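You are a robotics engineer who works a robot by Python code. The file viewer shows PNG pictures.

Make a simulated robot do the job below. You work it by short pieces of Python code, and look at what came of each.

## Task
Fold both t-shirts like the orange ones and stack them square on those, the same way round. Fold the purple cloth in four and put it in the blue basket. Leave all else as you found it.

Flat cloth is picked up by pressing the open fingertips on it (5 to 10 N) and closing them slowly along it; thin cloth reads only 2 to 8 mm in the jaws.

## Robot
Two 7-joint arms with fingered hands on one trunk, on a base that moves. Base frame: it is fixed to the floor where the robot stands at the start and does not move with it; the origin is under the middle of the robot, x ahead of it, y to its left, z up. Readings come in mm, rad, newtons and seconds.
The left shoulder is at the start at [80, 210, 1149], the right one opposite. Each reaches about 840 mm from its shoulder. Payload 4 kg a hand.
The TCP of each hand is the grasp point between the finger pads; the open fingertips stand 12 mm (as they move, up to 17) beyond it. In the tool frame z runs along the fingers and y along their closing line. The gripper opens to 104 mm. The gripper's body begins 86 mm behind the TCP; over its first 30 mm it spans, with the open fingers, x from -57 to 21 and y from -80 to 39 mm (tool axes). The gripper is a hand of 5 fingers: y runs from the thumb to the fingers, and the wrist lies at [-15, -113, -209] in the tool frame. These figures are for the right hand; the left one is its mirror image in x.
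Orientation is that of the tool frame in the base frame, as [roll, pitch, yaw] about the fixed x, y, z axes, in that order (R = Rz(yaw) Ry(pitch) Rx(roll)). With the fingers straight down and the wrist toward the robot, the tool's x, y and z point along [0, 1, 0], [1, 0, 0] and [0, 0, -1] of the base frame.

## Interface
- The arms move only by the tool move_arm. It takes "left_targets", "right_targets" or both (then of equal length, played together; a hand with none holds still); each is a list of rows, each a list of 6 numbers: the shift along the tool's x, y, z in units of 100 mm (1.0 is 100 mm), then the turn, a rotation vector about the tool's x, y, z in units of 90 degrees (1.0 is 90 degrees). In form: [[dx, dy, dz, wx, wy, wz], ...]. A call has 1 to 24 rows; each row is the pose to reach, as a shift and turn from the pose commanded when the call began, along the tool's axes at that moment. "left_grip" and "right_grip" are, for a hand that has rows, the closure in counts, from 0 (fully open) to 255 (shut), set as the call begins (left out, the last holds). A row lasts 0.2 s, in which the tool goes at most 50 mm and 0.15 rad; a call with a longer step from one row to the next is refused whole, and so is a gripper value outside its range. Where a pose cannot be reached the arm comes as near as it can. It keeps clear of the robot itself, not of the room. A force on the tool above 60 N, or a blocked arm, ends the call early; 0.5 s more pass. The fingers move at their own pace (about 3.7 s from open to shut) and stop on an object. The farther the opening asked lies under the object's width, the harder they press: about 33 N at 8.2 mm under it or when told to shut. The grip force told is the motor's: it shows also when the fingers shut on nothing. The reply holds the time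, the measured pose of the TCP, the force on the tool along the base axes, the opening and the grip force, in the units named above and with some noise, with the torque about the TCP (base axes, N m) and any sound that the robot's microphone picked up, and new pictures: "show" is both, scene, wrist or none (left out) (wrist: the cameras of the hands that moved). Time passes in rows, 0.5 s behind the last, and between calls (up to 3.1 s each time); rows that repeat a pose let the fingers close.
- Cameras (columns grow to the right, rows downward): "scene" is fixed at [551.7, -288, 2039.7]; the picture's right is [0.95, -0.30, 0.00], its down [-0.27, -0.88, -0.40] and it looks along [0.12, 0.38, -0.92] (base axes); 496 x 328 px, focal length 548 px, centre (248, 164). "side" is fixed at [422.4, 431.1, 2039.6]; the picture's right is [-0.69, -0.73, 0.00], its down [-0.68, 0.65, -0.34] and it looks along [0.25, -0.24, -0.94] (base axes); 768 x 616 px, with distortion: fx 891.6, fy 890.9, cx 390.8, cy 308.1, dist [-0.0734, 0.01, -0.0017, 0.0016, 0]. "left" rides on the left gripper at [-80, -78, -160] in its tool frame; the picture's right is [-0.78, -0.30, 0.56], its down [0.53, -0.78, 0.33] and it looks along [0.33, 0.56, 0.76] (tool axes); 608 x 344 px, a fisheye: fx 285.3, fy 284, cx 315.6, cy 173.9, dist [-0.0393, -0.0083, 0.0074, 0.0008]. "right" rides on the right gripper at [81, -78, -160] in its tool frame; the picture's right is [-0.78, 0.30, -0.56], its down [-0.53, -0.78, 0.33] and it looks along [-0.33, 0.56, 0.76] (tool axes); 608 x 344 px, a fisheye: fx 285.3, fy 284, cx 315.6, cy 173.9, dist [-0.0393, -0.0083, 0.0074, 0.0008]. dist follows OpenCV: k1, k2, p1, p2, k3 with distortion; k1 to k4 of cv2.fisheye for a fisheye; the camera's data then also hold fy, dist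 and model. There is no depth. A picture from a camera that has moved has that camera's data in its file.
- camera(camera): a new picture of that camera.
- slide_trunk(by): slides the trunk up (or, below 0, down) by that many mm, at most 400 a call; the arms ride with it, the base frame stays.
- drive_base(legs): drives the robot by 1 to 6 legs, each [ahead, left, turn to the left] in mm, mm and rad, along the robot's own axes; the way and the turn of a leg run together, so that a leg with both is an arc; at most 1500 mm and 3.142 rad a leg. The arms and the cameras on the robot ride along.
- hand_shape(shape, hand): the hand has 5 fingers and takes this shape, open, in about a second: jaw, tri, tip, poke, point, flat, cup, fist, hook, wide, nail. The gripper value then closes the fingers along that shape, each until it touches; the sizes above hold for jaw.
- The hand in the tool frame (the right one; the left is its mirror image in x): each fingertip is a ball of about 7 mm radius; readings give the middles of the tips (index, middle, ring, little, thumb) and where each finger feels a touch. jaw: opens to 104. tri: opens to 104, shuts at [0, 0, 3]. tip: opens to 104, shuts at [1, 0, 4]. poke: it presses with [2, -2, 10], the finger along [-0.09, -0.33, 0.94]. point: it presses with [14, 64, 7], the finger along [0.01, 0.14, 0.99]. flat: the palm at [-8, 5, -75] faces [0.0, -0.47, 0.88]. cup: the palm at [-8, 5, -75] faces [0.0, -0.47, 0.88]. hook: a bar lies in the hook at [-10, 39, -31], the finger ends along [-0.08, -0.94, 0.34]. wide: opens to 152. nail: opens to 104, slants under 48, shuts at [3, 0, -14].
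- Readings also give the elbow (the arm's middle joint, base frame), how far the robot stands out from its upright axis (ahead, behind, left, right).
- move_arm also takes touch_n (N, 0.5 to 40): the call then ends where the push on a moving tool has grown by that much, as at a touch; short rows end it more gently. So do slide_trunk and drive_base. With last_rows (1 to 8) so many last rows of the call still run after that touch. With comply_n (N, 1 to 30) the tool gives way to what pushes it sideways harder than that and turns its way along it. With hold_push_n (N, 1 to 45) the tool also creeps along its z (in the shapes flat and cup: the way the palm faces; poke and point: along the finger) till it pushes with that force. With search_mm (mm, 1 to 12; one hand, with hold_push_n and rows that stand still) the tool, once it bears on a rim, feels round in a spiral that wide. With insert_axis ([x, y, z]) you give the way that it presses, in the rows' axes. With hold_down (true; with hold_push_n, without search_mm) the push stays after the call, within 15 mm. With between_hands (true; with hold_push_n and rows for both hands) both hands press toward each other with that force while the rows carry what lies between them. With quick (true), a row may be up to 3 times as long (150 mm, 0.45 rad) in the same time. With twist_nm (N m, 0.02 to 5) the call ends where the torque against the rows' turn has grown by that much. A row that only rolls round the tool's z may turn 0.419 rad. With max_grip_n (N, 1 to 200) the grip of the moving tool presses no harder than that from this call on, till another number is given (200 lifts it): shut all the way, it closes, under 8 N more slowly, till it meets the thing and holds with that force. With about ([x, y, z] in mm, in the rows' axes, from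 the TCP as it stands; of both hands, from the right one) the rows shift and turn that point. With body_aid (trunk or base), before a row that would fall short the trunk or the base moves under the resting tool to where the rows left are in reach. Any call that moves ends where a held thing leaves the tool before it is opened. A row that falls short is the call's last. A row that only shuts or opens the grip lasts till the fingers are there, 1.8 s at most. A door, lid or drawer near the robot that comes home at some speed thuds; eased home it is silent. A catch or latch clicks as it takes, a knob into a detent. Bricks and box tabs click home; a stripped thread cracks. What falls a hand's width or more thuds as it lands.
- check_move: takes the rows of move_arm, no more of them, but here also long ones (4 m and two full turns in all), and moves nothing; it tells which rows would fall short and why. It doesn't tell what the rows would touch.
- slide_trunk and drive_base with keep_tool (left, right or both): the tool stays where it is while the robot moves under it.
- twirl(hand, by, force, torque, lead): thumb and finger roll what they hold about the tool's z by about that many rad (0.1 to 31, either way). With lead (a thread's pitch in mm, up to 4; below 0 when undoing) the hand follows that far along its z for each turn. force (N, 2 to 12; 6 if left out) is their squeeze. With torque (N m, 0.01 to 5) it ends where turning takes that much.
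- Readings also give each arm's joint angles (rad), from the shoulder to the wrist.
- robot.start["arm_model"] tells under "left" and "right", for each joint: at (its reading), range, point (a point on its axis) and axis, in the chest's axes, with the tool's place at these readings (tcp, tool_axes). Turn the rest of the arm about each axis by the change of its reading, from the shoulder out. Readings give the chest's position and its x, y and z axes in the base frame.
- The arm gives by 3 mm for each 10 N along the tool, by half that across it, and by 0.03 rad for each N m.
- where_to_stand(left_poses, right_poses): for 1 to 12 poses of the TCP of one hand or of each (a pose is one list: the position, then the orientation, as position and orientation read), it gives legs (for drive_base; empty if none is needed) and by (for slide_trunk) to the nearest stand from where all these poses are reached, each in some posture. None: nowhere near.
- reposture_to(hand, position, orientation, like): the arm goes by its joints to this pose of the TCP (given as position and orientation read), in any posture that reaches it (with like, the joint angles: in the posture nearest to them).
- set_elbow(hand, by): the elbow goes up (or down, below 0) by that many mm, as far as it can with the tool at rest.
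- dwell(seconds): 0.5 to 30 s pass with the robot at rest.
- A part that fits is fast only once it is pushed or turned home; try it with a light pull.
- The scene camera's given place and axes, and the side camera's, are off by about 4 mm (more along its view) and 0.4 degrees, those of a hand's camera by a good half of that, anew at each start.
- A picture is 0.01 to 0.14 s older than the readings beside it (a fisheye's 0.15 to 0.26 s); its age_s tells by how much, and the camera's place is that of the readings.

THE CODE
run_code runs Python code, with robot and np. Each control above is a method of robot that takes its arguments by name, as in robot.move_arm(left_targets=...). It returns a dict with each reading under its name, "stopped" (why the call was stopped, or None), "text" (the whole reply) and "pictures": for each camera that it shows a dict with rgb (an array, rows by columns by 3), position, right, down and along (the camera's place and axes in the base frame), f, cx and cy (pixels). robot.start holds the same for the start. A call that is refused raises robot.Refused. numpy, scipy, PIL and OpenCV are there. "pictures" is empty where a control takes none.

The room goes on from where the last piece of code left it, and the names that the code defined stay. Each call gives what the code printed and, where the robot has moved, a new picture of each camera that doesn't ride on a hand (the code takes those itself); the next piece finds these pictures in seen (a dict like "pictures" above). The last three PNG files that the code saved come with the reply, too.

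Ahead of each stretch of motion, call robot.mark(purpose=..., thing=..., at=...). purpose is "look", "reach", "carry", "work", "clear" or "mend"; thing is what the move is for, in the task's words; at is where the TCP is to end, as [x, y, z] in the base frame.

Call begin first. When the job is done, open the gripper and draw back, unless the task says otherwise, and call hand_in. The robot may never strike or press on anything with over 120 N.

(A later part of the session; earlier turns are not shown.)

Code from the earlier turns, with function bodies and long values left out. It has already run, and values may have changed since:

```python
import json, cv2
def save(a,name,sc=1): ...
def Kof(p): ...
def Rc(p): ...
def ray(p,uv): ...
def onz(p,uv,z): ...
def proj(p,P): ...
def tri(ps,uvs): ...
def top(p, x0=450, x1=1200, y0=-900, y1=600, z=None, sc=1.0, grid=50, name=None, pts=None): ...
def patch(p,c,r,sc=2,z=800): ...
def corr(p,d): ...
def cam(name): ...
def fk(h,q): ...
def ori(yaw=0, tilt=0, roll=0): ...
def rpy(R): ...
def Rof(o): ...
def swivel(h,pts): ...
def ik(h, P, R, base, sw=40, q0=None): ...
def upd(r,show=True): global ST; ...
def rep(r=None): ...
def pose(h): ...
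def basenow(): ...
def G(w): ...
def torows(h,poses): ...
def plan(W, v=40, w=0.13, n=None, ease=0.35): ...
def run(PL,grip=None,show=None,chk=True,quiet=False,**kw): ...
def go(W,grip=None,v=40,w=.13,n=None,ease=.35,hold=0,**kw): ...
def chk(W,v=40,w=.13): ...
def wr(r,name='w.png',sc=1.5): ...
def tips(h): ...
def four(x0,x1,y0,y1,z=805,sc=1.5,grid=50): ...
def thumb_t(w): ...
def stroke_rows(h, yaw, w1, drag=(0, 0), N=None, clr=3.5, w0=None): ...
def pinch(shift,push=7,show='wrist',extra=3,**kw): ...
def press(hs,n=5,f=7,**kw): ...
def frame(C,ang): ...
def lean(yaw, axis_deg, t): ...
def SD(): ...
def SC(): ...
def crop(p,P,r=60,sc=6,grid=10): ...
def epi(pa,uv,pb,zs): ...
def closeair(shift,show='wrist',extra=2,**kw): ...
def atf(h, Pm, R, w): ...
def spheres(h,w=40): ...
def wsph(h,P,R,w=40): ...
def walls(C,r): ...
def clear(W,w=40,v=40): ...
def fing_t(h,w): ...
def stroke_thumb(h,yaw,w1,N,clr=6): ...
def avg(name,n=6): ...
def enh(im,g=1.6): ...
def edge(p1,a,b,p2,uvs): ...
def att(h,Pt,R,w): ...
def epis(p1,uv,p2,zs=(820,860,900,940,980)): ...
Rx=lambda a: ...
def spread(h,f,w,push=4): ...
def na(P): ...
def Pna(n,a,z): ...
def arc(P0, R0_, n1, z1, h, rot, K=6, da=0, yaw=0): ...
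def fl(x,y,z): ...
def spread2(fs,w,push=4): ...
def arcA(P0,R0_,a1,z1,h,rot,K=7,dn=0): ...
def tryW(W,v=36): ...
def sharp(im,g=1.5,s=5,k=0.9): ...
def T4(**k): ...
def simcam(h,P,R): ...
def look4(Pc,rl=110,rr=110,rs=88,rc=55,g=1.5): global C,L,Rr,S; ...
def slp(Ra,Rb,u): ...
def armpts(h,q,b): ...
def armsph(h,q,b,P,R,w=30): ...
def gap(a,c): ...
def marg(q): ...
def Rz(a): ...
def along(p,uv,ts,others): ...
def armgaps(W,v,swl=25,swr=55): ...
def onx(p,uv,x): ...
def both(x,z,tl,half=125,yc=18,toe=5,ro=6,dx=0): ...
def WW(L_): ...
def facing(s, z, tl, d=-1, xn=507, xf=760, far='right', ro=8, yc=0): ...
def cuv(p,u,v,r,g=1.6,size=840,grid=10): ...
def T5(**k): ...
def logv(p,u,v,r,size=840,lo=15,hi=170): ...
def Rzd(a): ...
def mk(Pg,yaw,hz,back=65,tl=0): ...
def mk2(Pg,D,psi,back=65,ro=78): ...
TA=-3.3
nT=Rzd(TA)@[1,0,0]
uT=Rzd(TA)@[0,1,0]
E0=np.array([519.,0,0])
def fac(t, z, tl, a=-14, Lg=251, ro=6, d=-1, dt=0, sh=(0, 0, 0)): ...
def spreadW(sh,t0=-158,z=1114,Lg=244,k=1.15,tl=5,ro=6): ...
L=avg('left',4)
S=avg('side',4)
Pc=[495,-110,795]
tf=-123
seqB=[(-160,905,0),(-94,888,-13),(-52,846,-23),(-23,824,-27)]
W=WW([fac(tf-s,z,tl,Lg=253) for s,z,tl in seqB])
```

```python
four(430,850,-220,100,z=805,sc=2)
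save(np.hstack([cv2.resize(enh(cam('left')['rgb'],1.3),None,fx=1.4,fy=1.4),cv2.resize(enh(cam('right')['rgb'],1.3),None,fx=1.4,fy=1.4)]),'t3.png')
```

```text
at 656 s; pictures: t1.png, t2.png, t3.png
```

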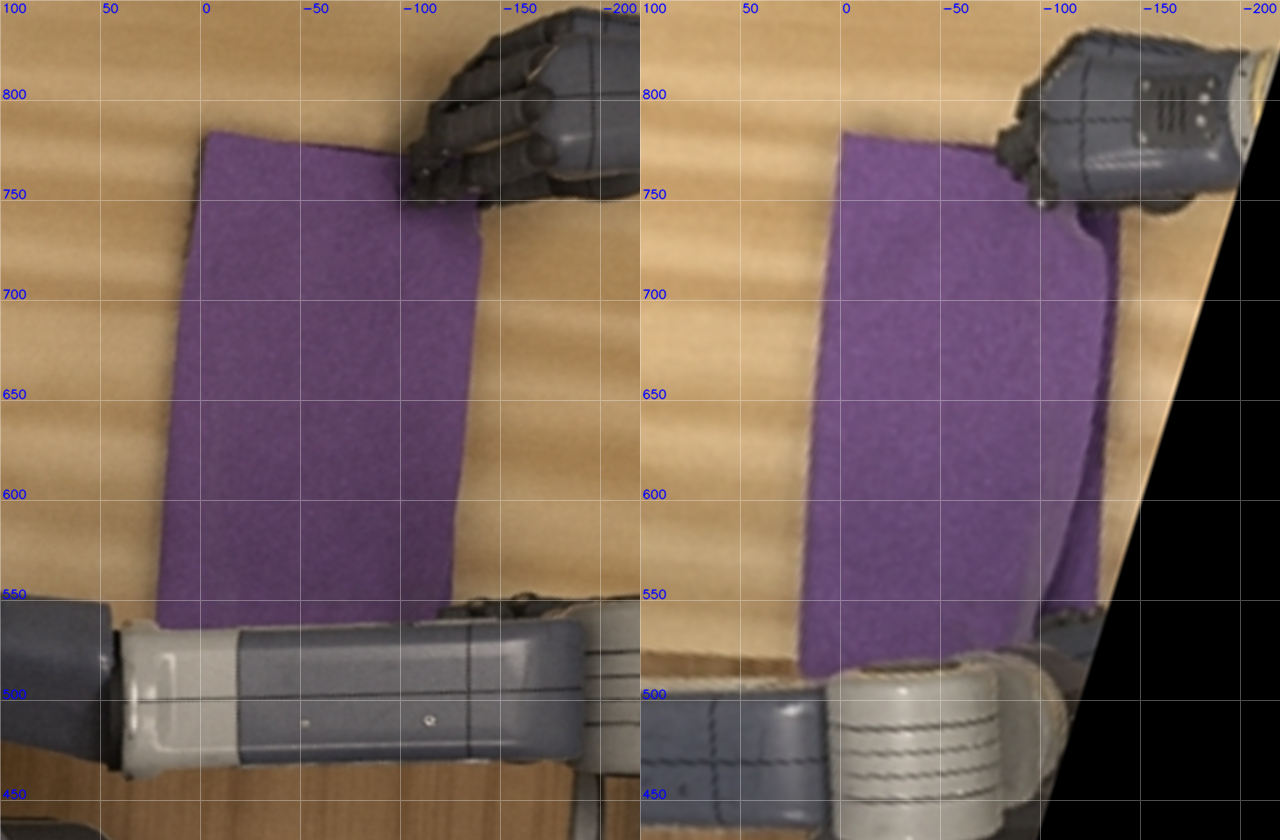

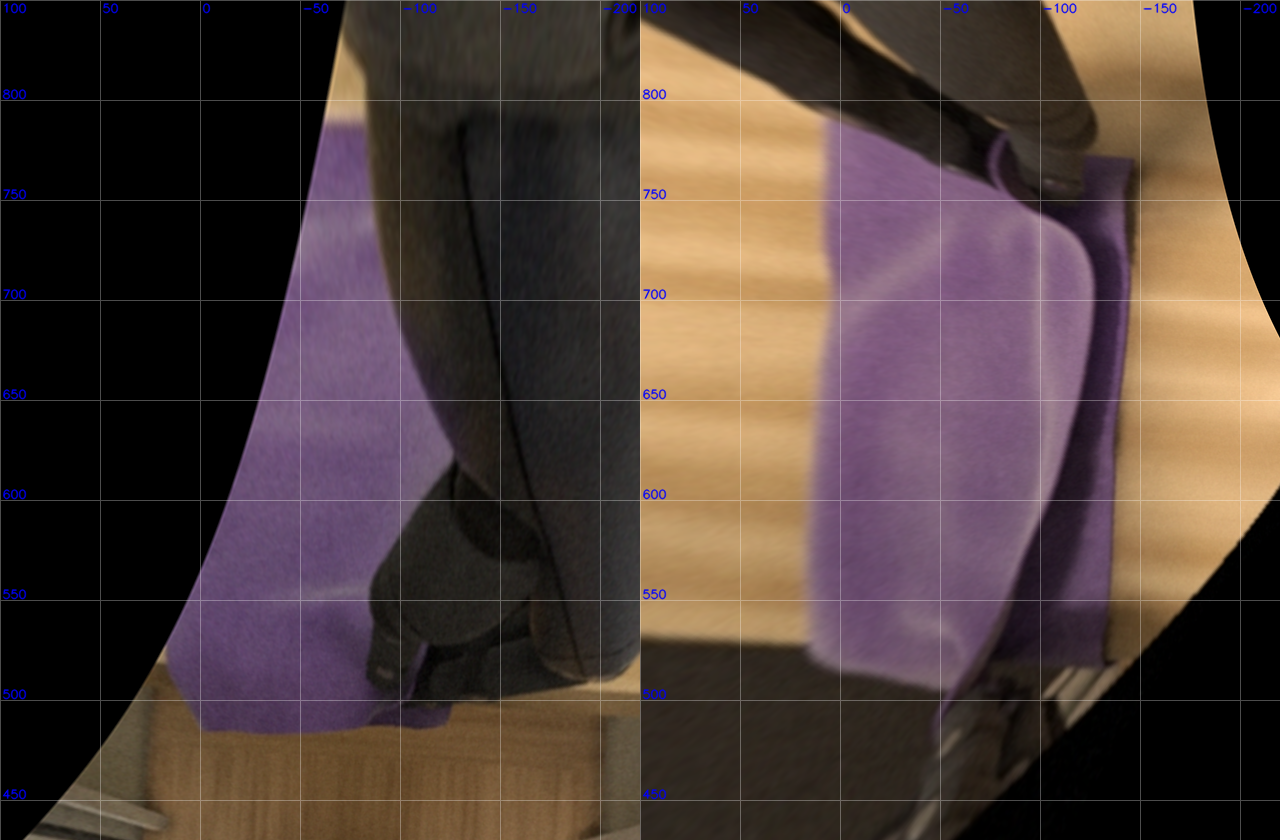

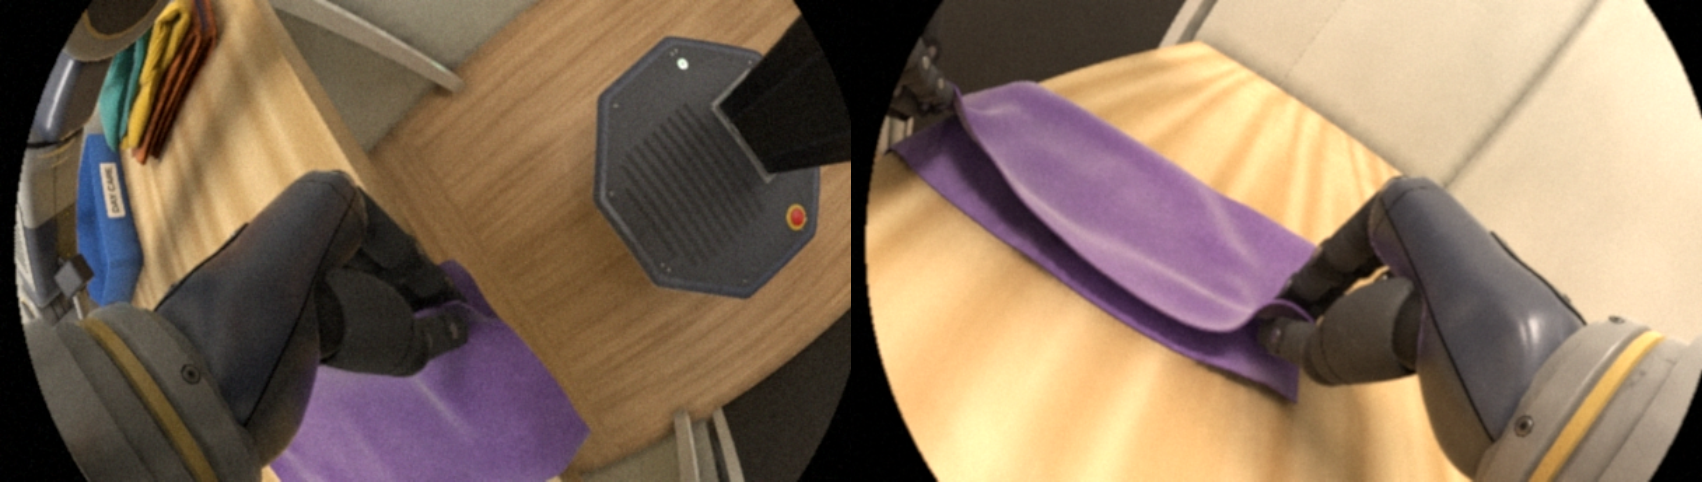

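```python
W=WW([fac(tf+23-0.5,822,-27,Lg=253,dt=-6.5)]);print(W['left'][0][0],W['right'][0][0])
r=go(W,v=5,n=2,quiet=False)
four(430,850,-220,100,z=805,sc=2)
```

```text
[ 498.864 -106.017  822.   ] [ 752.193 -107.602  822.   ]
t 656.7 stopped None base [200.4, -15.1, -0.002] chest [204.3, -22.8, 1178.1]
  l [499.2, -105.8, 821.8] F [-1.4, 3.1, 1.5] w 0.0 g 16.0 el [501.0, 189.0, 973.0] q [-0.09, 0.83, -1.32, 1.67, 0.76, -1.64, -0.13]
  r [752.5, -107.6, 822.4] F [-2.5, 1.2, 0.8] w 0.0 g 16.1 el [477.0, -331.0, 973.0] q [0.41, 0.87, -0.74, 0.72, 1.67, -1.51, -1.57]
   {"left joints allow a turn about the tool's z of": [1.745, -1.222], "right joints allow a turn about the tool's z of": [4.014, -0.524], 'stops so far': 1}
at 657 s; pictures: scene, side, t1.png, t2.png
```

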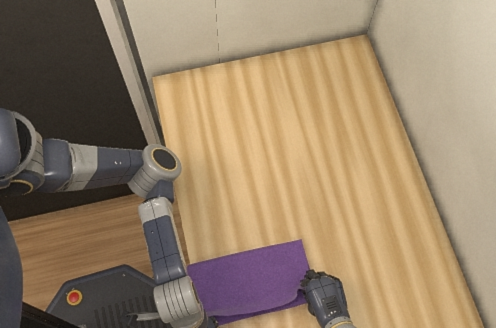

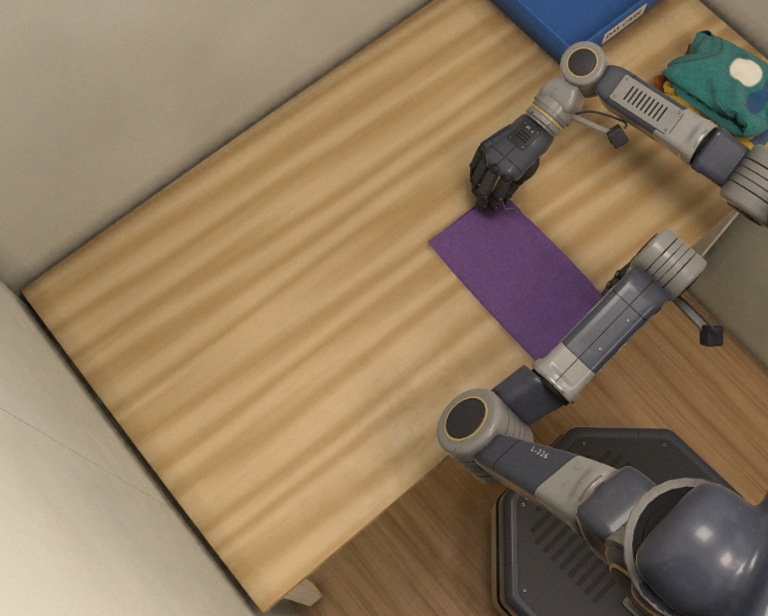

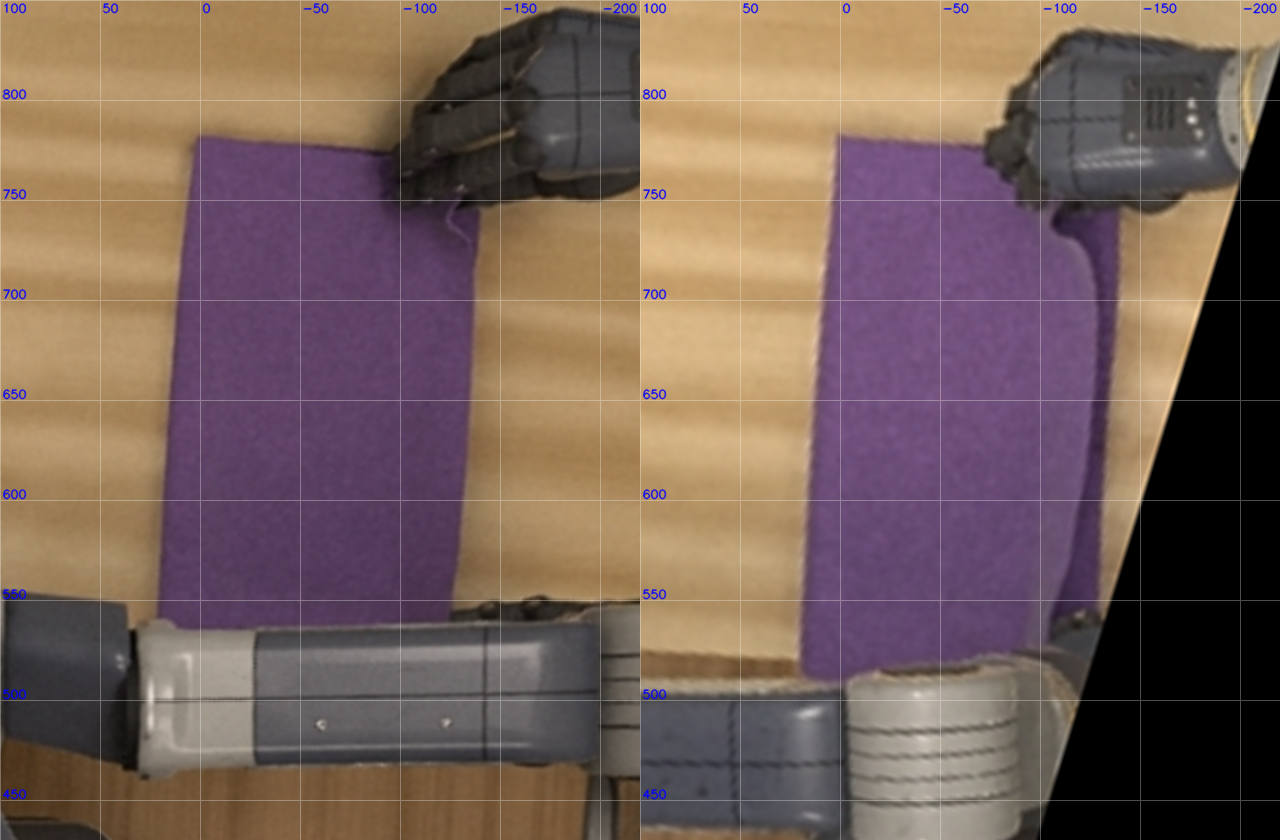

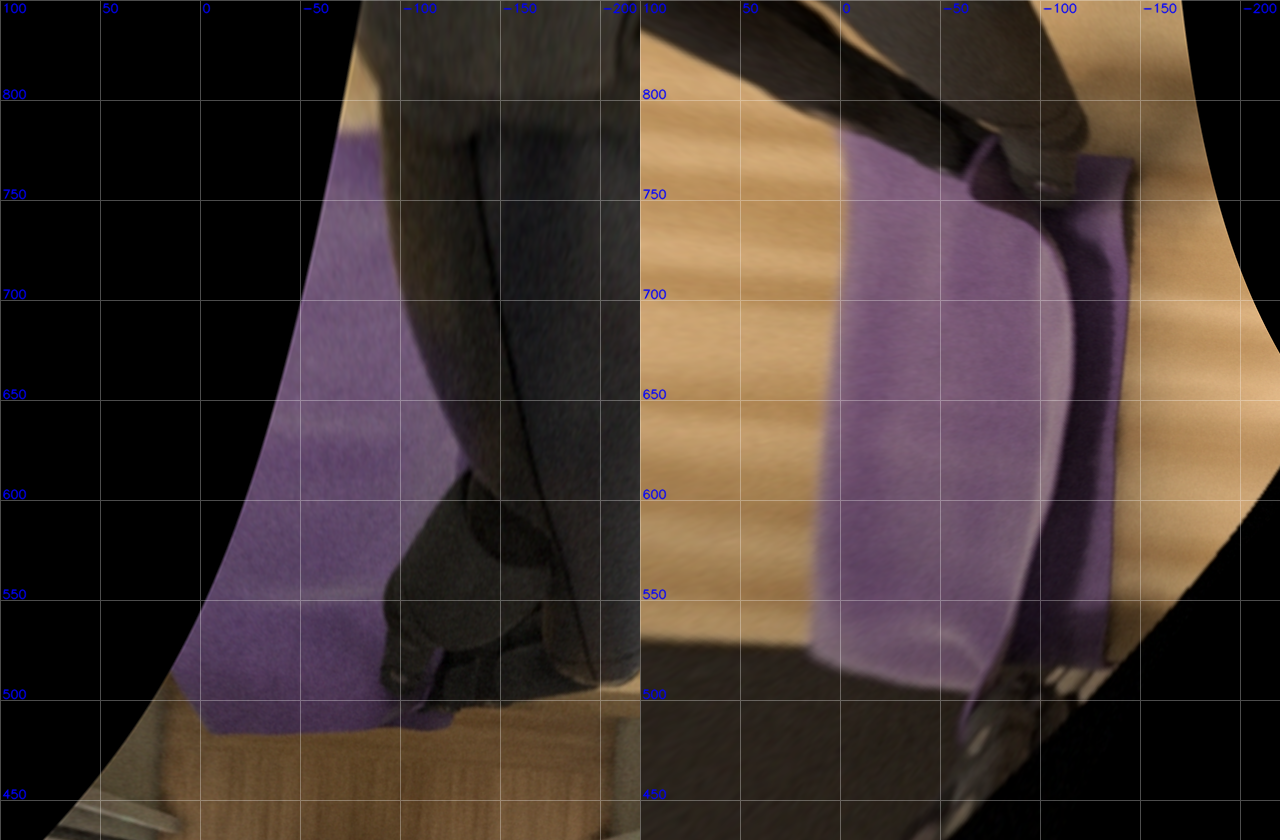

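```python
W=WW([fac(-101,823,-27,Lg=253,dt=-6.5),fac(-112,825,-27,Lg=253,dt=-6.5),fac(-140,836,-27,Lg=253,dt=-6.5),fac(-160,880,-20,Lg=253,dt=-6.5)])
PL=plan(W,14,ease=.5);PL={h:[pose(h)]*2+v for h,v in PL.items()}
robot.mark(purpose='clear',thing='purple cloth',at=W['right'][-1][0].round(0).tolist())
r=run(PL,grip={'left':22,'right':22})
```

```text
t 659.7 stopped None base [200.4, -15.1, -0.002] chest [204.2, -23.0, 1177.6]
  l [495.1, -165.8, 880.0] F [-1.0, 1.7, -0.3] w 23.0 g 0.0 el [520.0, 145.0, 1000.0] q [-0.26, 0.96, -1.17, 1.62, 0.85, -1.64, -0.07]
  r [748.8, -166.9, 879.4] F [-1.8, 0.6, 1.1] w 21.6 g 0.1 el [476.0, -367.0, 993.0] q [0.55, 0.96, -0.78, 0.89, 1.62, -1.63, -1.38]
   {"left joints allow a turn about the tool's z of": [1.92, -1.396], "right joints allow a turn about the tool's z of": [4.189, -0.873], 'stops so far': 1}
at 660 s; pictures: scene, side
```

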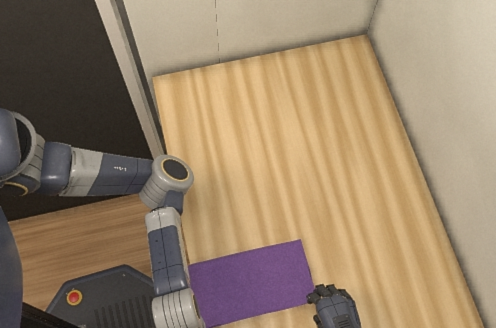

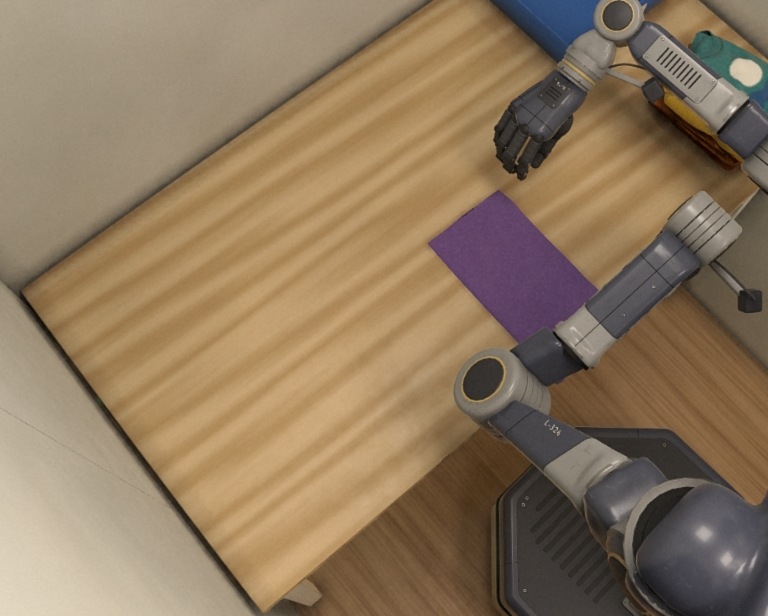

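```python
four(430,850,-220,100,z=805,sc=2)
save(np.hstack([cv2.resize(enh(cam('left')['rgb'],1.3),None,fx=1.4,fy=1.4),cv2.resize(enh(cam('right')['rgb'],1.3),None,fx=1.4,fy=1.4)]),'t3.png')
```

```text
at 660 s; pictures: t1.png, t2.png, t3.png
```

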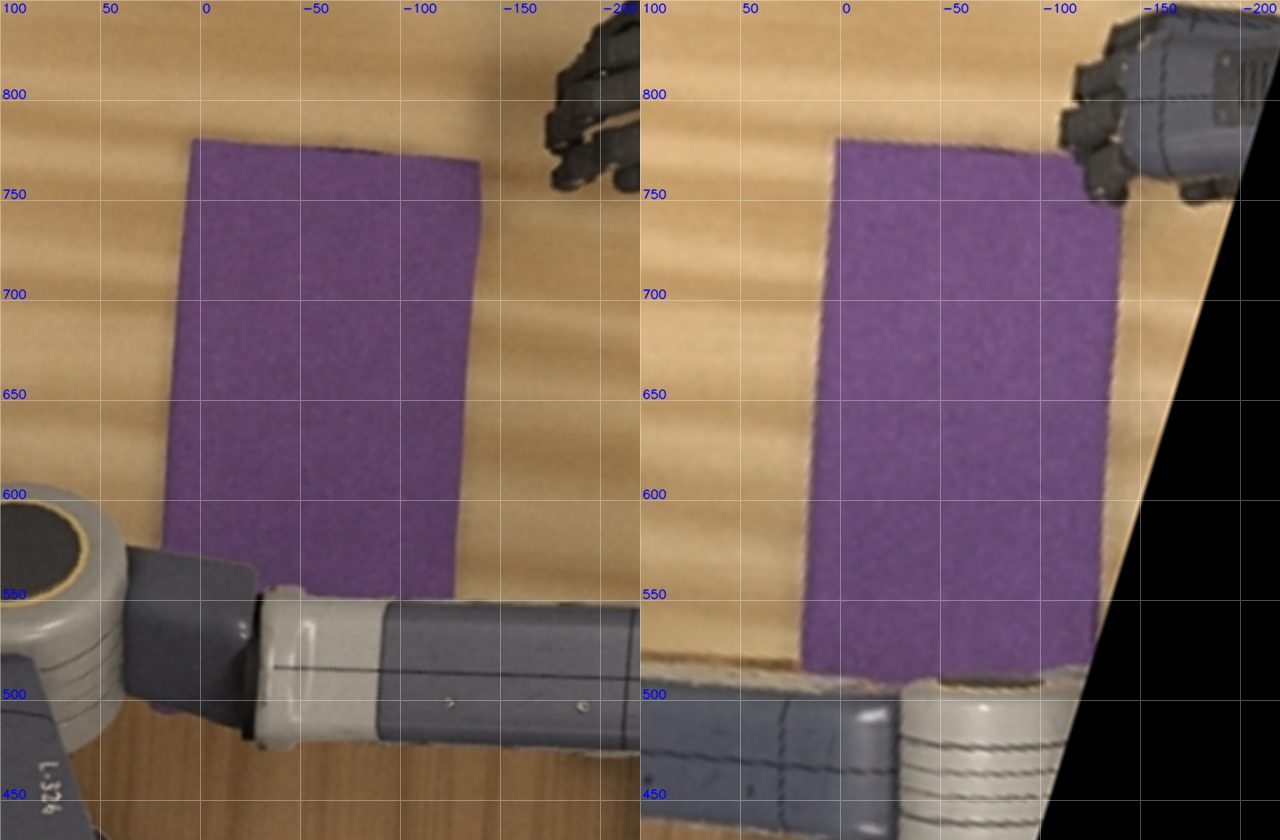

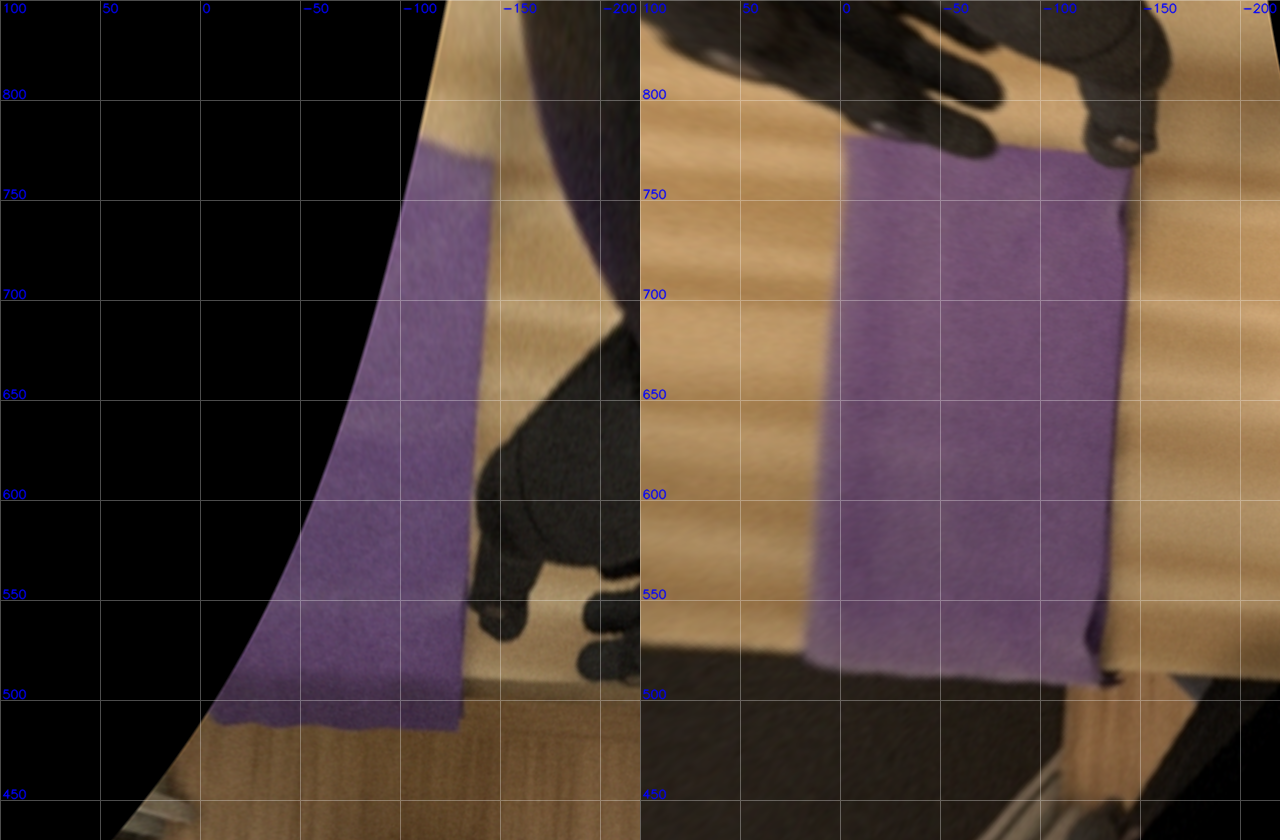

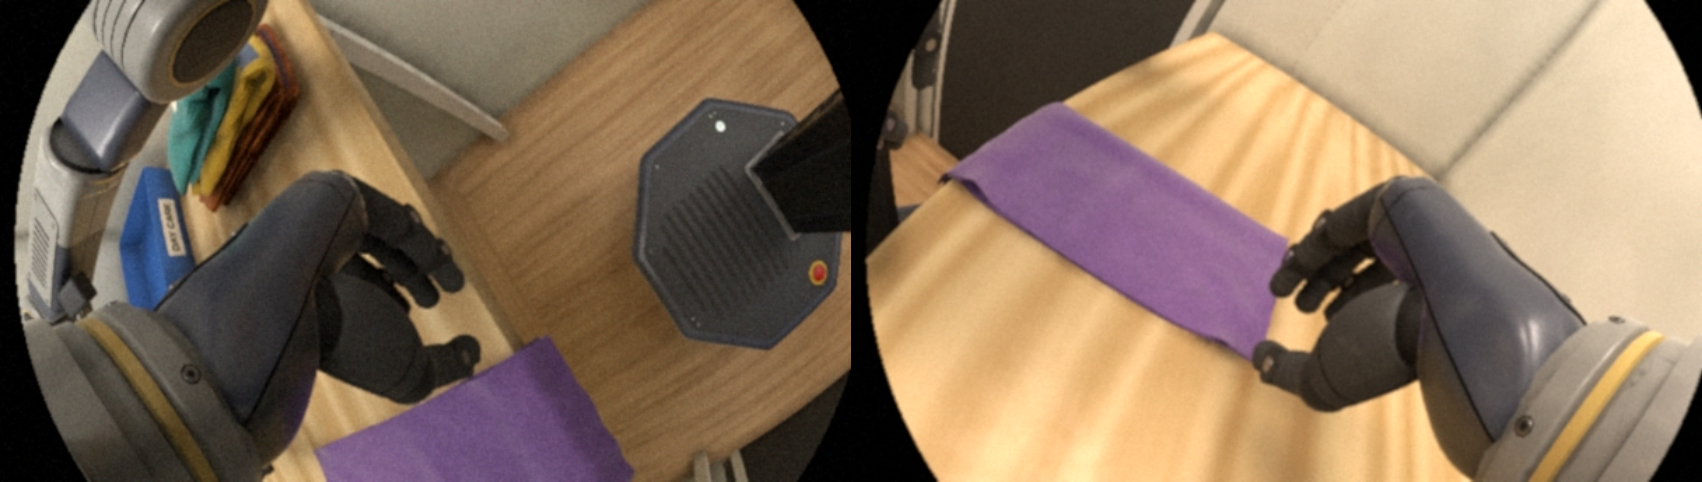

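```python
def NT(n,t,z): return E0+n*nT+t*uT+np.array([0,0,z])
tc=-52.5
def rp(n,z,tl,t=None,yaw=0,ro=0): return (NT(n,tc if t is None else t,z),ori(TA+yaw,tl,ro))
PLf,RLf=pose('left');PRt,RRt=pose('right')
def preW(tl):
    Rp=ori(TA,tl,0);Rle=ori(-55,12,0)
    return {'left':[(np.array([512,-75,960.]),slp(RLf,Rle,.3)),(np.array([560,110,995.]),slp(RLf,Rle,.7)),(np.array([610,235,990.]),Rle),(np.array([610,235,990.]),Rle)],
       'right':[(np.array([705,-172,915.]),slp(RRt,Rp,.2)),(np.array([590,-150,915.]),slp(RRt,Rp,.52)),(np.array([485,-90,870.]),slp(RRt,Rp,.85)),rp(-68,790,tl)]}
for tl in(75,65,55):
    W=preW(tl);print(tl,end=' ');tryW(W,40)
    ext=[rp(-10,790,tl),rp(-10,810,tl),rp(30,890,40),rp(110,930,5),rp(190,890,-18),rp(236,828,-27),rp(280,860,-27)]
    W={'left':W['left']+[W['left'][-1]]*len(ext),'right':W['right']+ext};tryW(W,45)
clear(preW(70),30)
```

```text
75 16 every row is in reach
42 right hand would fall short: row 14, 15, 16, 17, 18, 19, 20, 21, 22, 23, 24 (row 14: the arm would meet the robot's body; short by 31.0 mm and 0.192 rad; another posture of the arm reaches the last po
65 16 right hand would fall short: row 12, 13, 14, 15, 16 (row 12: the arm would meet the robot's body; short by 18.0 mm and 0.07 rad; another posture of the arm reaches the last pose; with body_aid the rob
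39 right hand would fall short: row 10, 11, 12, 13, 14, 15, 16, 17, 18, 19, 20, 21, 22, 23, 24 (row 10: the arm would meet the robot's body; short by 43.0 mm and 0.175 rad; another posture of the arm rea
55 16 right hand would fall short: row 12, 13, 14, 15, 16 (row 12: the arm would meet the robot's body; short by 31.0 mm and 0.122 rad; another posture of the arm reaches the last pose; with body_aid the ro
38 right hand would fall short: row 10, 11, 12, 13, 14, 15, 16, 17, 18, 19, 20, 21, 22, 23, 24 (row 10: the arm would meet the robot's body; short by 29.0 mm and 0.122 rad; another posture of the arm rea
hand-hand [126, 119, 122, 127, 128, 143, 168, 191, 218, 252, 286, 307, 313, 316, 322, 329] walls b/l/r [297. 120. 231.]
at 660 s; pictures: scene, side
```

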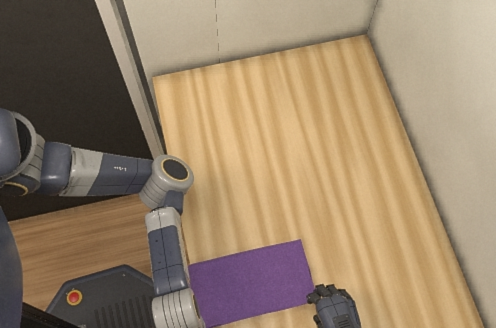

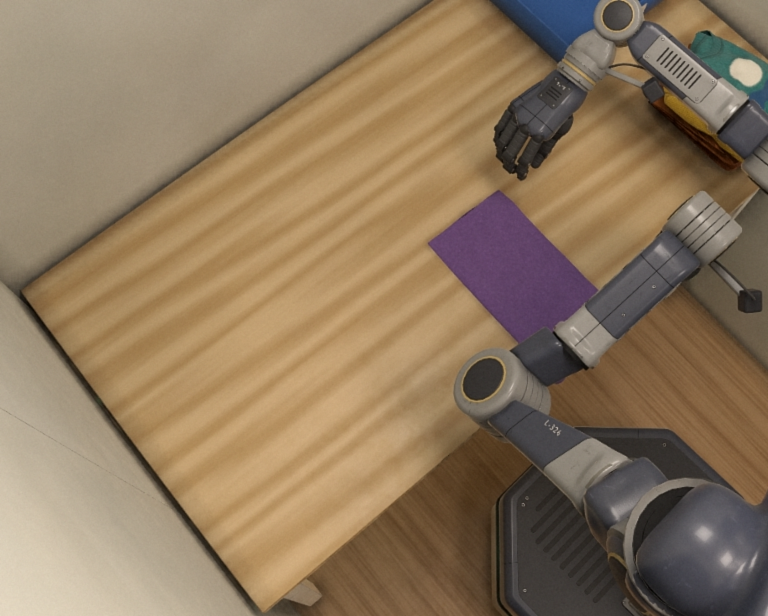

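```python
def shW(W,sh): return {h:[(p+np.array(sh,float),R) for p,R in v] for h,v in W.items()}
def preW(tl,D):
    # path after a drive by D with the arms riding along
    Rp=ori(TA,tl,0);Rle=ori(-55,12,0);D=np.array(D,float)
    l0=PLf+D;r0=PRt+D;le=np.array([590,250,985.])
    return {'left':[(l0+.3*(le-l0)+[-15,10,40],slp(RLf,Rle,.3)),(l0+.7*(le-l0)+[-10,10,30],slp(RLf,Rle,.7)),(le,Rle),(le,Rle)],
       'right':[(r0+[-25,-12,25],slp(RRt,Rp,.22)),(np.array([560,-65,900.]),slp(RRt,Rp,.55)),(np.array([470,-56,862.]),slp(RRt,Rp,.85)),rp(-68,790,tl)]}
for D in[(-85,115,0),(-70,130,0),(-100,140,0),(-60,160,0)]:
  for tl in(72,):
    W=shW(preW(tl,D),-np.array(D));print(D,tl,end=' ');tryW(W,40)
    ext=shW({'r':[rp(-10,790,tl),rp(-10,810,tl),rp(30,890,40),rp(110,930,5),rp(190,890,-15),rp(236,828,-24),rp(275,850,-20)]},-np.array(D))['r']
    W={'left':W['left']+[W['left'][-1]]*len(ext),'right':W['right']+ext};tryW(W,45)
```

```text
(-85, 115, 0) 72 15 every row is in reach
35 right hand would fall short: row 19, 20, 21, 22, 23, 24 (row 19: joint 1, 2 at its end (1 is at the shoulder); short by 24.0 mm and 0.157 rad; another posture of the arm reaches the last pose; with bo
(-70, 130, 0) 72 15 every row is in reach
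35 right hand would fall short: row 19, 20, 21, 22, 23, 24 (row 19: joint 1, 2 at its end (1 is at the shoulder); short by 24.0 mm and 0.157 rad; another posture of the arm reaches the last pose; with bo
(-100, 140, 0) 72 15 every row is in reach
35 right hand would fall short: row 19, 20, 21, 22, 23, 24 (row 19: joint 1 at its end (1 is at the shoulder); short by 39.0 mm and 0.244 rad; another posture of the arm reaches the last pose; with body_
(-60, 160, 0) 72 15 every row is in reach
35 right hand would fall short: row 19, 20, 21, 22, 23, 24 (row 19: joint 1 at its end (1 is at the shoulder); short by 34.0 mm and 0.209 rad; another posture of the arm reaches the last pose; with body_
at 660 s; pictures: scene, side
```

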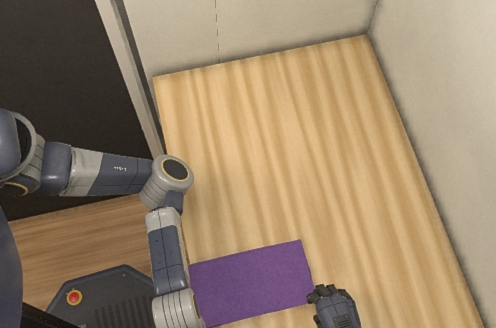

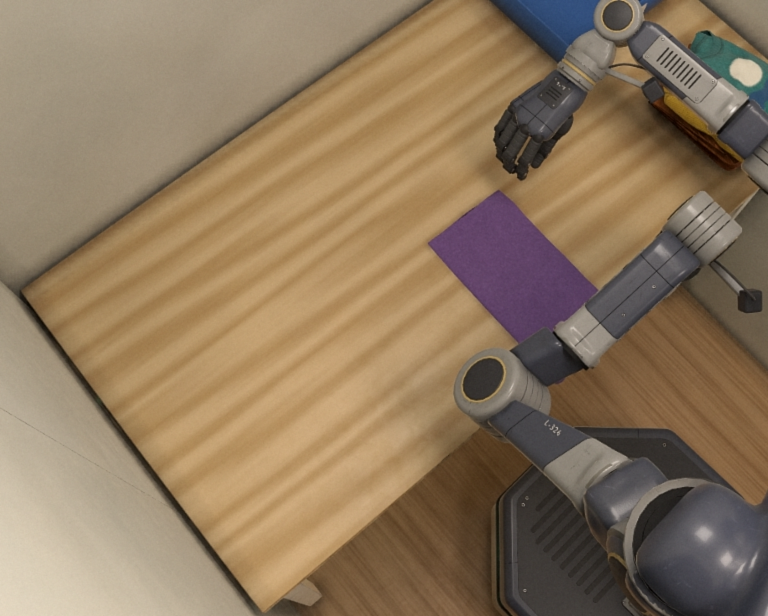

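```python
path=[rp(-68,790,72),rp(-10,790,72),rp(-10,810,72),rp(10,850,56),rp(30,890,40),rp(70,915,22),rp(110,930,5),rp(190,890,-15),rp(236,828,-24),rp(275,850,-20)]
for b in[(115,100,0,1178),(130,115,0,1178)]:
  for sw in(0,15,30):
    q=np.array([0,-.5,0,1.6,0,.8,0]);print(b,sw)
    for P,R in path:
        q,e,el,sv=ik('right',P,R,b,sw,q);print('   ',round(e),q.round(2),el.round(0))
    if sw==15 and b[0]==130: break
```

```text
(115, 100, 0, 1178) 0
    0 [-1.24 -0.55 -0.    1.39  1.15  1.6  -0.8 ] [ 137. -274.  932.]
    0 [-0.63 -0.46 -0.    1.36  0.71  1.19 -0.57] [  72. -200.  917.]
    0 [-0.63 -0.49 -0.    1.45  0.72  1.15 -0.61] [  65. -206.  923.]
    0 [-0.54 -0.58 -0.    1.87  1.1   0.68 -1.03] [  36. -204.  938.]
    0 [-0.4  -0.47  0.    2.16  2.24  0.58 -2.21] [  52. -170.  919.]
    2 [-1.79  0.1   1.59  2.18  2.83  1.16 -2.97] [167. -85. 880.]
    18 [-0.35  0.44  0.15  1.93  2.83  1.63 -2.97] [295. -70. 898.]
    28 [-0.26  0.83  0.19  1.24  2.83  1.68 -2.97] [393. -54. 962.]
    22 [-0.17  1.07  0.25  0.61  2.83  1.46 -2.97] [ 442.  -63. 1017.]
    18 [-0.13  1.21  0.23  0.4   2.83  1.33 -2.97] [ 464.  -71. 1056.]
(115, 100, 0, 1178) 15
    0 [-1.56 -0.55  0.07  1.39  1.34  1.76 -0.86] [ 190. -285.  933.]
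    0 [-1.   -0.47  0.13  1.36  0.95  1.31 -0.69] [ 109. -239.  919.]
    0 [-1.   -0.5   0.12  1.45  0.96  1.28 -0.73] [ 103. -246.  924.]
    0 [-0.91 -0.6   0.16  1.87  1.33  0.88 -1.13] [  77. -257.  941.]
    0 [-0.89 -0.5   0.31  2.16  2.18  0.76 -1.99] [  86. -233.  924.]
    2 [-1.79  0.1   1.59  2.18  2.83  1.16 -2.97] [167. -85. 880.]
    18 [-0.35  0.44  0.15  1.93  2.83  1.63 -2.97] [295. -71. 898.]
    28 [-0.26  0.83  0.19  1.24  2.83  1.68 -2.97] [393. -54. 962.]
    22 [-0.17  1.07  0.24  0.61  2.83  1.46 -2.97] [ 442.  -63. 1017.]
    18 [-0.13  1.21  0.23  0.4   2.83  1.33 -2.97] [ 464.  -71. 1056.]
(115, 100, 0, 1178) 30
    0 [-1.84 -0.57  0.13  1.39  1.51  1.9  -0.88] [ 237. -283.  935.]
    0 [-1.35 -0.5   0.23  1.36  1.17  1.46 -0.77] [ 154. -267.  923.]
    0 [-1.34 -0.53  0.23  1.45  1.18  1.43 -0.82] [ 150. -275.  929.]
    0 [-1.26 -0.65  0.29  1.87  1.51  1.08 -1.17] [ 128. -297.  950.]
    0 [-1.29 -0.6   0.54  2.16  2.19  0.95 -1.81] [ 133. -285.  940.]
    2 [-1.79  0.1   1.59  2.18  2.83  1.16 -2.97] [167. -85. 880.]
    18 [-0.35  0.44  0.15  1.93  2.83  1.63 -2.97] [295. -71. 898.]
    28 [-0.26  0.83  0.19  1.24  2.83  1.68 -2.97] [393. -54. 962.]
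    22 [-0.17  1.07  0.24  0.61  2.83  1.46 -2.97] [ 442.  -63. 1017.]
    18 [-0.13  1.21  0.23  0.4   2.83  1.33 -2.97] [ 464.  -71. 1056.]
(130, 115, 0, 1178) 0
    0 [-1.44 -0.59 -0.    1.4   1.28  1.75 -0.82] [ 184. -279.  940.]
    0 [-0.59 -0.51 -0.    1.38  0.66  1.2  -0.52] [  71. -188.  926.]
    0 [-0.59 -0.55 -0.    1.47  0.68  1.16 -0.55] [  64. -194.  933.]
    0 [-0.48 -0.66 -0.    1.89  1.    0.65 -0.92] [  31. -188.  952.]
    0 [-0.33 -0.55  0.    2.2   2.25  0.49 -2.22] [  43. -153.  933.]
    7 [ 0.77 -0.11 -0.95  2.23  2.83  1.14 -2.97] [164. -76. 881.]
    22 [-0.32  0.39  0.12  1.99  2.83  1.65 -2.97] [299. -64. 893.]
    34 [-0.24  0.78  0.18  1.32  2.83  1.71 -2.97] [399. -46. 951.]
    29 [-0.17  1.    0.23  0.74  2.83  1.52 -2.97] [445. -51. 999.]
    26 [-0.13  1.12  0.22  0.57  2.83  1.41 -2.97] [ 467.  -57. 1032.]
(130, 115, 0, 1178) 15
    0 [-1.74 -0.6   0.05  1.4   1.47  1.91 -0.85] [ 238. -279.  941.]
    0 [-0.93 -0.52  0.09  1.38  0.9   1.32 -0.64] [ 107. -229.  927.]
    0 [-0.93 -0.56  0.09  1.47  0.92  1.28 -0.69] [ 101. -236.  934.]
    0 [-0.82 -0.67  0.12  1.89  1.25  0.85 -1.05] [  69. -243.  955.]
    0 [-0.76 -0.58  0.25  2.2   2.16  0.68 -1.97] [  74. -218.  938.]
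    7 [ 0.77 -0.11 -0.95  2.23  2.83  1.14 -2.97] [164. -76. 881.]
    22 [-0.32  0.39  0.12  1.99  2.83  1.65 -2.97] [299. -64. 893.]
    34 [-0.24  0.78  0.18  1.32  2.83  1.71 -2.97] [399. -46. 951.]
    29 [-0.17  1.    0.23  0.74  2.83  1.52 -2.97] [445. -51. 999.]
    26 [-0.13  1.12  0.22  0.57  2.83  1.41 -2.97] [ 467.  -57. 1032.]
at 660 s; pictures: none, as the robot has not moved
```

```python
def preW(tl,D,w=50):
    Rp=ori(TA,tl,0);Rle=ori(-55,12,0);D=np.array([D[0],D[1],0.])
    l0=PLf+D;r0=PRt+D;le=np.array([560,270,985.])
    pre=att('right',NT(-62,tc,772),Rp,w)
    return {'left':[(l0+.3*(le-l0)+[-15,10,40],slp(RLf,Rle,.3)),(l0+.7*(le-l0)+[-10,10,30],slp(RLf,Rle,.7)),(le,Rle),(le,Rle)],
       'right':[(r0+[-20,-12,22],slp(RRt,Rp,.22)),(np.array([555,-45,895.]),slp(RRt,Rp,.55)),(np.array([490,-50,862.]),slp(RRt,Rp,.85)),pre]}
for D in[(-125,155,0),(-110,155,0),(-110,120,0),(-125,120,-50),(-140,155,-50),(-110,80,0)]:
  for tl in(50,):
    W=shW(preW(tl,D),-np.array(D));print(D,tl,end=' ');tryW(W,40)
    ext=shW({'r':[att('right',NT(-11,tc,768),ori(TA,tl,0),50),rp(-5,808,tl),rp(30,885,28),rp(110,930,3),rp(190,890,-15),rp(236,828,-22),rp(275,850,-14)]},-np.array(D))['r']
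    W={'left':W['left']+[W['left'][-1]]*len(ext),'right':W['right']+ext};tryW(W,45)
```

```text
(-125, 155, 0) 50 14 every row is in reach
29 right hand would fall short: row 18, 19, 20, 21, 22, 23, 24 (row 18: joint 1 at its end (1 is at the shoulder); short by 49.0 mm and 0.244 rad; another posture of the arm reaches the last pose; with b
(-110, 155, 0) 50 14 every row is in reach
29 right hand would fall short: row 18, 19, 20, 21, 22, 23, 24 (row 18: joint 1 at its end (1 is at the shoulder); short by 43.0 mm and 0.209 rad; another posture of the arm reaches the last pose; with b
(-110, 120, 0) 50 15 every row is in reach
29 right hand would fall short: row 18, 19, 20, 21, 22, 23, 24 (row 18: joint 1 at its end (1 is at the shoulder); short by 29.0 mm and 0.122 rad; another posture of the arm reaches the last pose; with b
(-125, 120, -50) 50 15 every row is in reach
29 right hand would fall short: row 18, 19, 20, 21, 22, 23, 24 (row 18: joint 5, 7 at its end (1 is at the shoulder); short by 48.0 mm and 0.227 rad; another posture of the arm reaches the last pose; wit
(-140, 155, -50) 50 15 every row is in reach
29 right hand would fall short: row 17, 18, 19, 20, 21, 22, 23, 24 (row 17: joint 1 at its end (1 is at the shoulder); short by 6.0 mm and 0.035 rad; another posture of the arm reaches the last pose; wit
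(-110, 80, 0) 50 15 every row is in reach
28 right hand would fall short: row 20, 21, 22 (row 20: joint 5, 7 at its end (1 is at the shoulder); short by 23.0 mm and 0.087 rad; another posture of the arm reaches the last pose; with body_aid the r
at 660 s; pictures: scene, side
```

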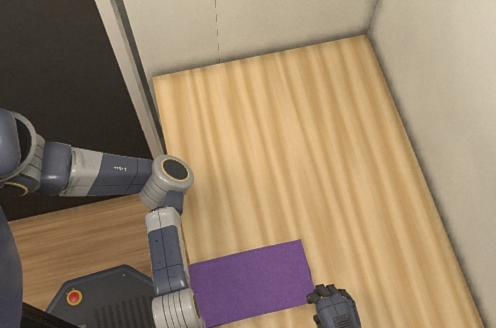

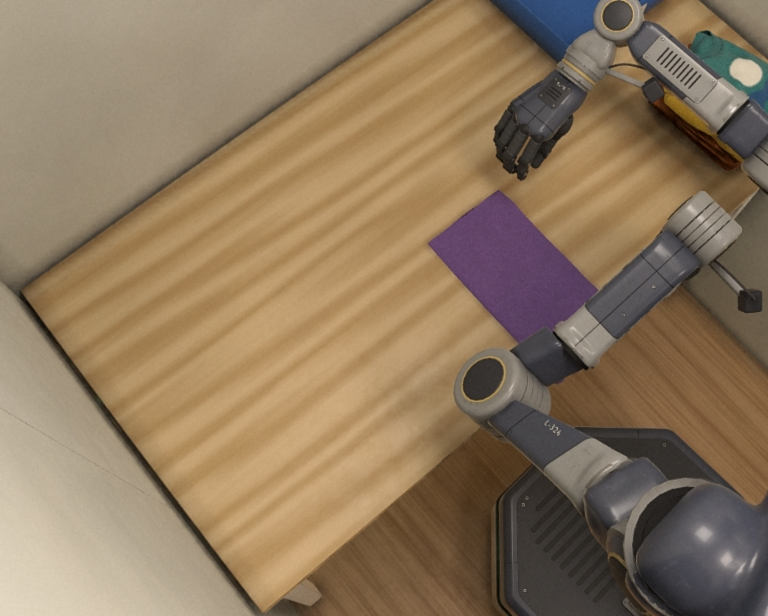

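```python
def preW(tl,D,w=50):
    Rp=ori(TA,tl,0);Rle=ori(-55,12,0);D=np.array([D[0],D[1],0.])
    l0=PLf+D;r0=PRt+D;le=np.array([540,230,960.])
    pre=att('right',NT(-60,tc,772),Rp,w)
    return {'left':[(l0+.3*(le-l0)+[-15,15,30],slp(RLf,Rle,.3)),(l0+.7*(le-l0)+[-10,15,25],slp(RLf,Rle,.7)),(le,Rle),(le,Rle)],
       'right':[(r0+[-12,-8,15],slp(RRt,Rp,.22)),(np.array([545,-48,890.]),slp(RRt,Rp,.55)),(np.array([492,-50,862.]),slp(RRt,Rp,.85)),pre]}
for D in[(-150,130,0),(-170,130,0),(-150,90,0),(-170,90,0),(-170,130,-60)]:
  for tl in(40,46):
    W=shW(preW(tl,D),-np.array(D));print(D,tl,end=' ');tryW(W,40)
    ext=shW({'r':[att('right',NT(-11,tc,768),ori(TA,tl,0),50),rp(-5,808,tl),rp(-35,880,25),rp(-60,940,10),rp(0,920,-5),rp(50,870,-20),rp(82,828,-27),rp(125,860,-20)]},-np.array(D))['r']
    W={'left':W['left']+[W['left'][-1]]*len(ext),'right':W['right']+ext};print('      ',end='');tryW(W,45)
```

```text
(-150, 130, 0) 40 14 every row is in reach
      26 right hand would fall short: row 19, 20, 21, 22, 23, 24 (row 19: joint 1, 2 at its end (1 is at the shoulder); short by 40.0 mm and 0.157 rad; another posture of the arm reaches the last pose; with bo
(-150, 130, 0) 46 14 every row is in reach
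      27 right hand would fall short: row 19, 20, 21, 22, 23, 24 (row 19: joint 1, 2 at its end (1 is at the shoulder); short by 9.0 mm and 0.035 rad; another posture of the arm reaches the last pose; with bod
(-170, 130, 0) 40 14 every row is in reach
      26 every row is in reach
(-170, 130, 0) 46 14 every row is in reach
      27 every row is in reach
(-150, 90, 0) 40 14 every row is in reach
      27 right hand would fall short: row 20, 21, 22, 23, 24 (row 20: joint 1, 2 at its end (1 is at the shoulder); short by 23.0 mm and 0.087 rad; another posture of the arm reaches the last pose; with body_a
(-150, 90, 0) 46 14 every row is in reach
      27 right hand would fall short: row 14, 21, 22, 23, 24 (row 14: the arm would meet the robot's body; short by 24.0 mm and 0.122 rad; another posture of the arm reaches the last pose; with body_aid the ro
(-170, 90, 0) 40 14 every row is in reach
      27 every row is in reach
(-170, 90, 0) 46 14 every row is in reach
      27 every row is in reach
(-170, 130, -60) 40 15 every row is in reach
      27 every row is in reach
(-170, 130, -60) 46 15 every row is in reach
      28 every row is in reach
at 660 s; pictures: scene, side
```

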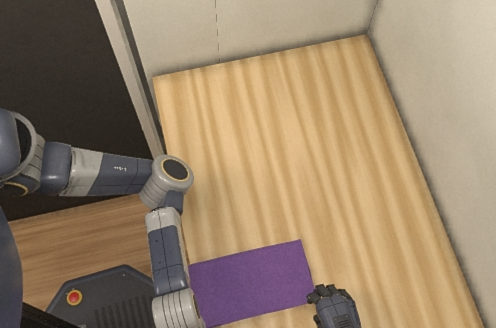

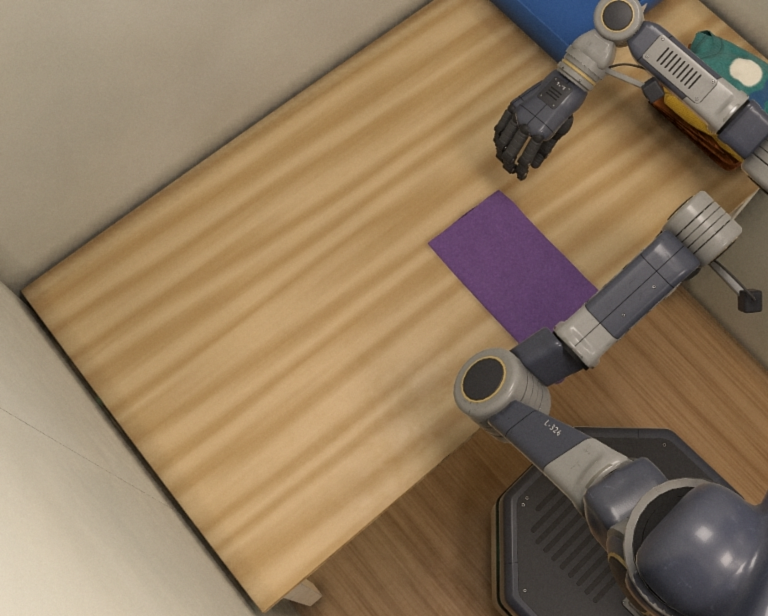

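```python
pre=att('right',NT(-62,tc,772),ori(TA,45,0),50)
robot.mark(purpose='reach',thing='purple cloth',at=NT(-5,tc,805).round(0).tolist())
r=upd(robot.drive_base(legs=[[-175,115,0]]))
PLf,RLf=pose('left');PRt,RRt=pose('right')
W=preW(45,(0,0,0));tryW(W,38);clear(W,40,38)
r=go(W,grip={'right':50},v=38,hold=1)
```

```text
t 661.9 stopped None base [27.0, 93.3, -0.001] chest [32.3, 93.1, 1177.6]
  l [323.2, -50.1, 880.0] F [-1.6, 1.5, 0.2] w 23.0 g 0.1 el [348.0, 260.0, 1000.0] q [-0.26, 0.96, -1.16, 1.62, 0.86, -1.64, -0.07]
  r [576.3, -52.1, 879.1] F [-2.5, 1.0, 0.5] w 21.6 g 0.0 el [303.0, -251.1, 993.0] q [0.55, 0.96, -0.78, 0.89, 1.61, -1.62, -1.38]
   {'stops so far': 1}
14 every row is in reach
hand-hand [127, 122, 126, 132, 129, 134, 147, 160, 180, 207, 229, 238, 249, 260] walls b/l/r [471. 129. 345.]
t 666.4 stopped None base [27.1, 93.4, -0.001] chest [30.9, 95.1, 1177.6]
  l [539.4, 230.0, 960.7] F [-1.3, 1.9, 1.9] w 22.7 g 0.1 el [246.0, 437.0, 945.0] q [0.7, 0.74, -0.72, 1.73, 1.1, -1.51, -0.53]
  r [477.3, -49.6, 797.0] F [-0.8, -0.7, -0.9] w 49.7 g 0.1 el [-45.0, -95.0, 920.0] q [0.17, -0.48, -0.32, 1.78, 0.93, 0.23, -1.04]
   {"left joints allow a turn about the tool's z of": [2.793, -1.571], "right joints allow a turn about the tool's z of": [0.349, -2.094], 'stops so far': 1}
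at 666 s; pictures: scene, side
```

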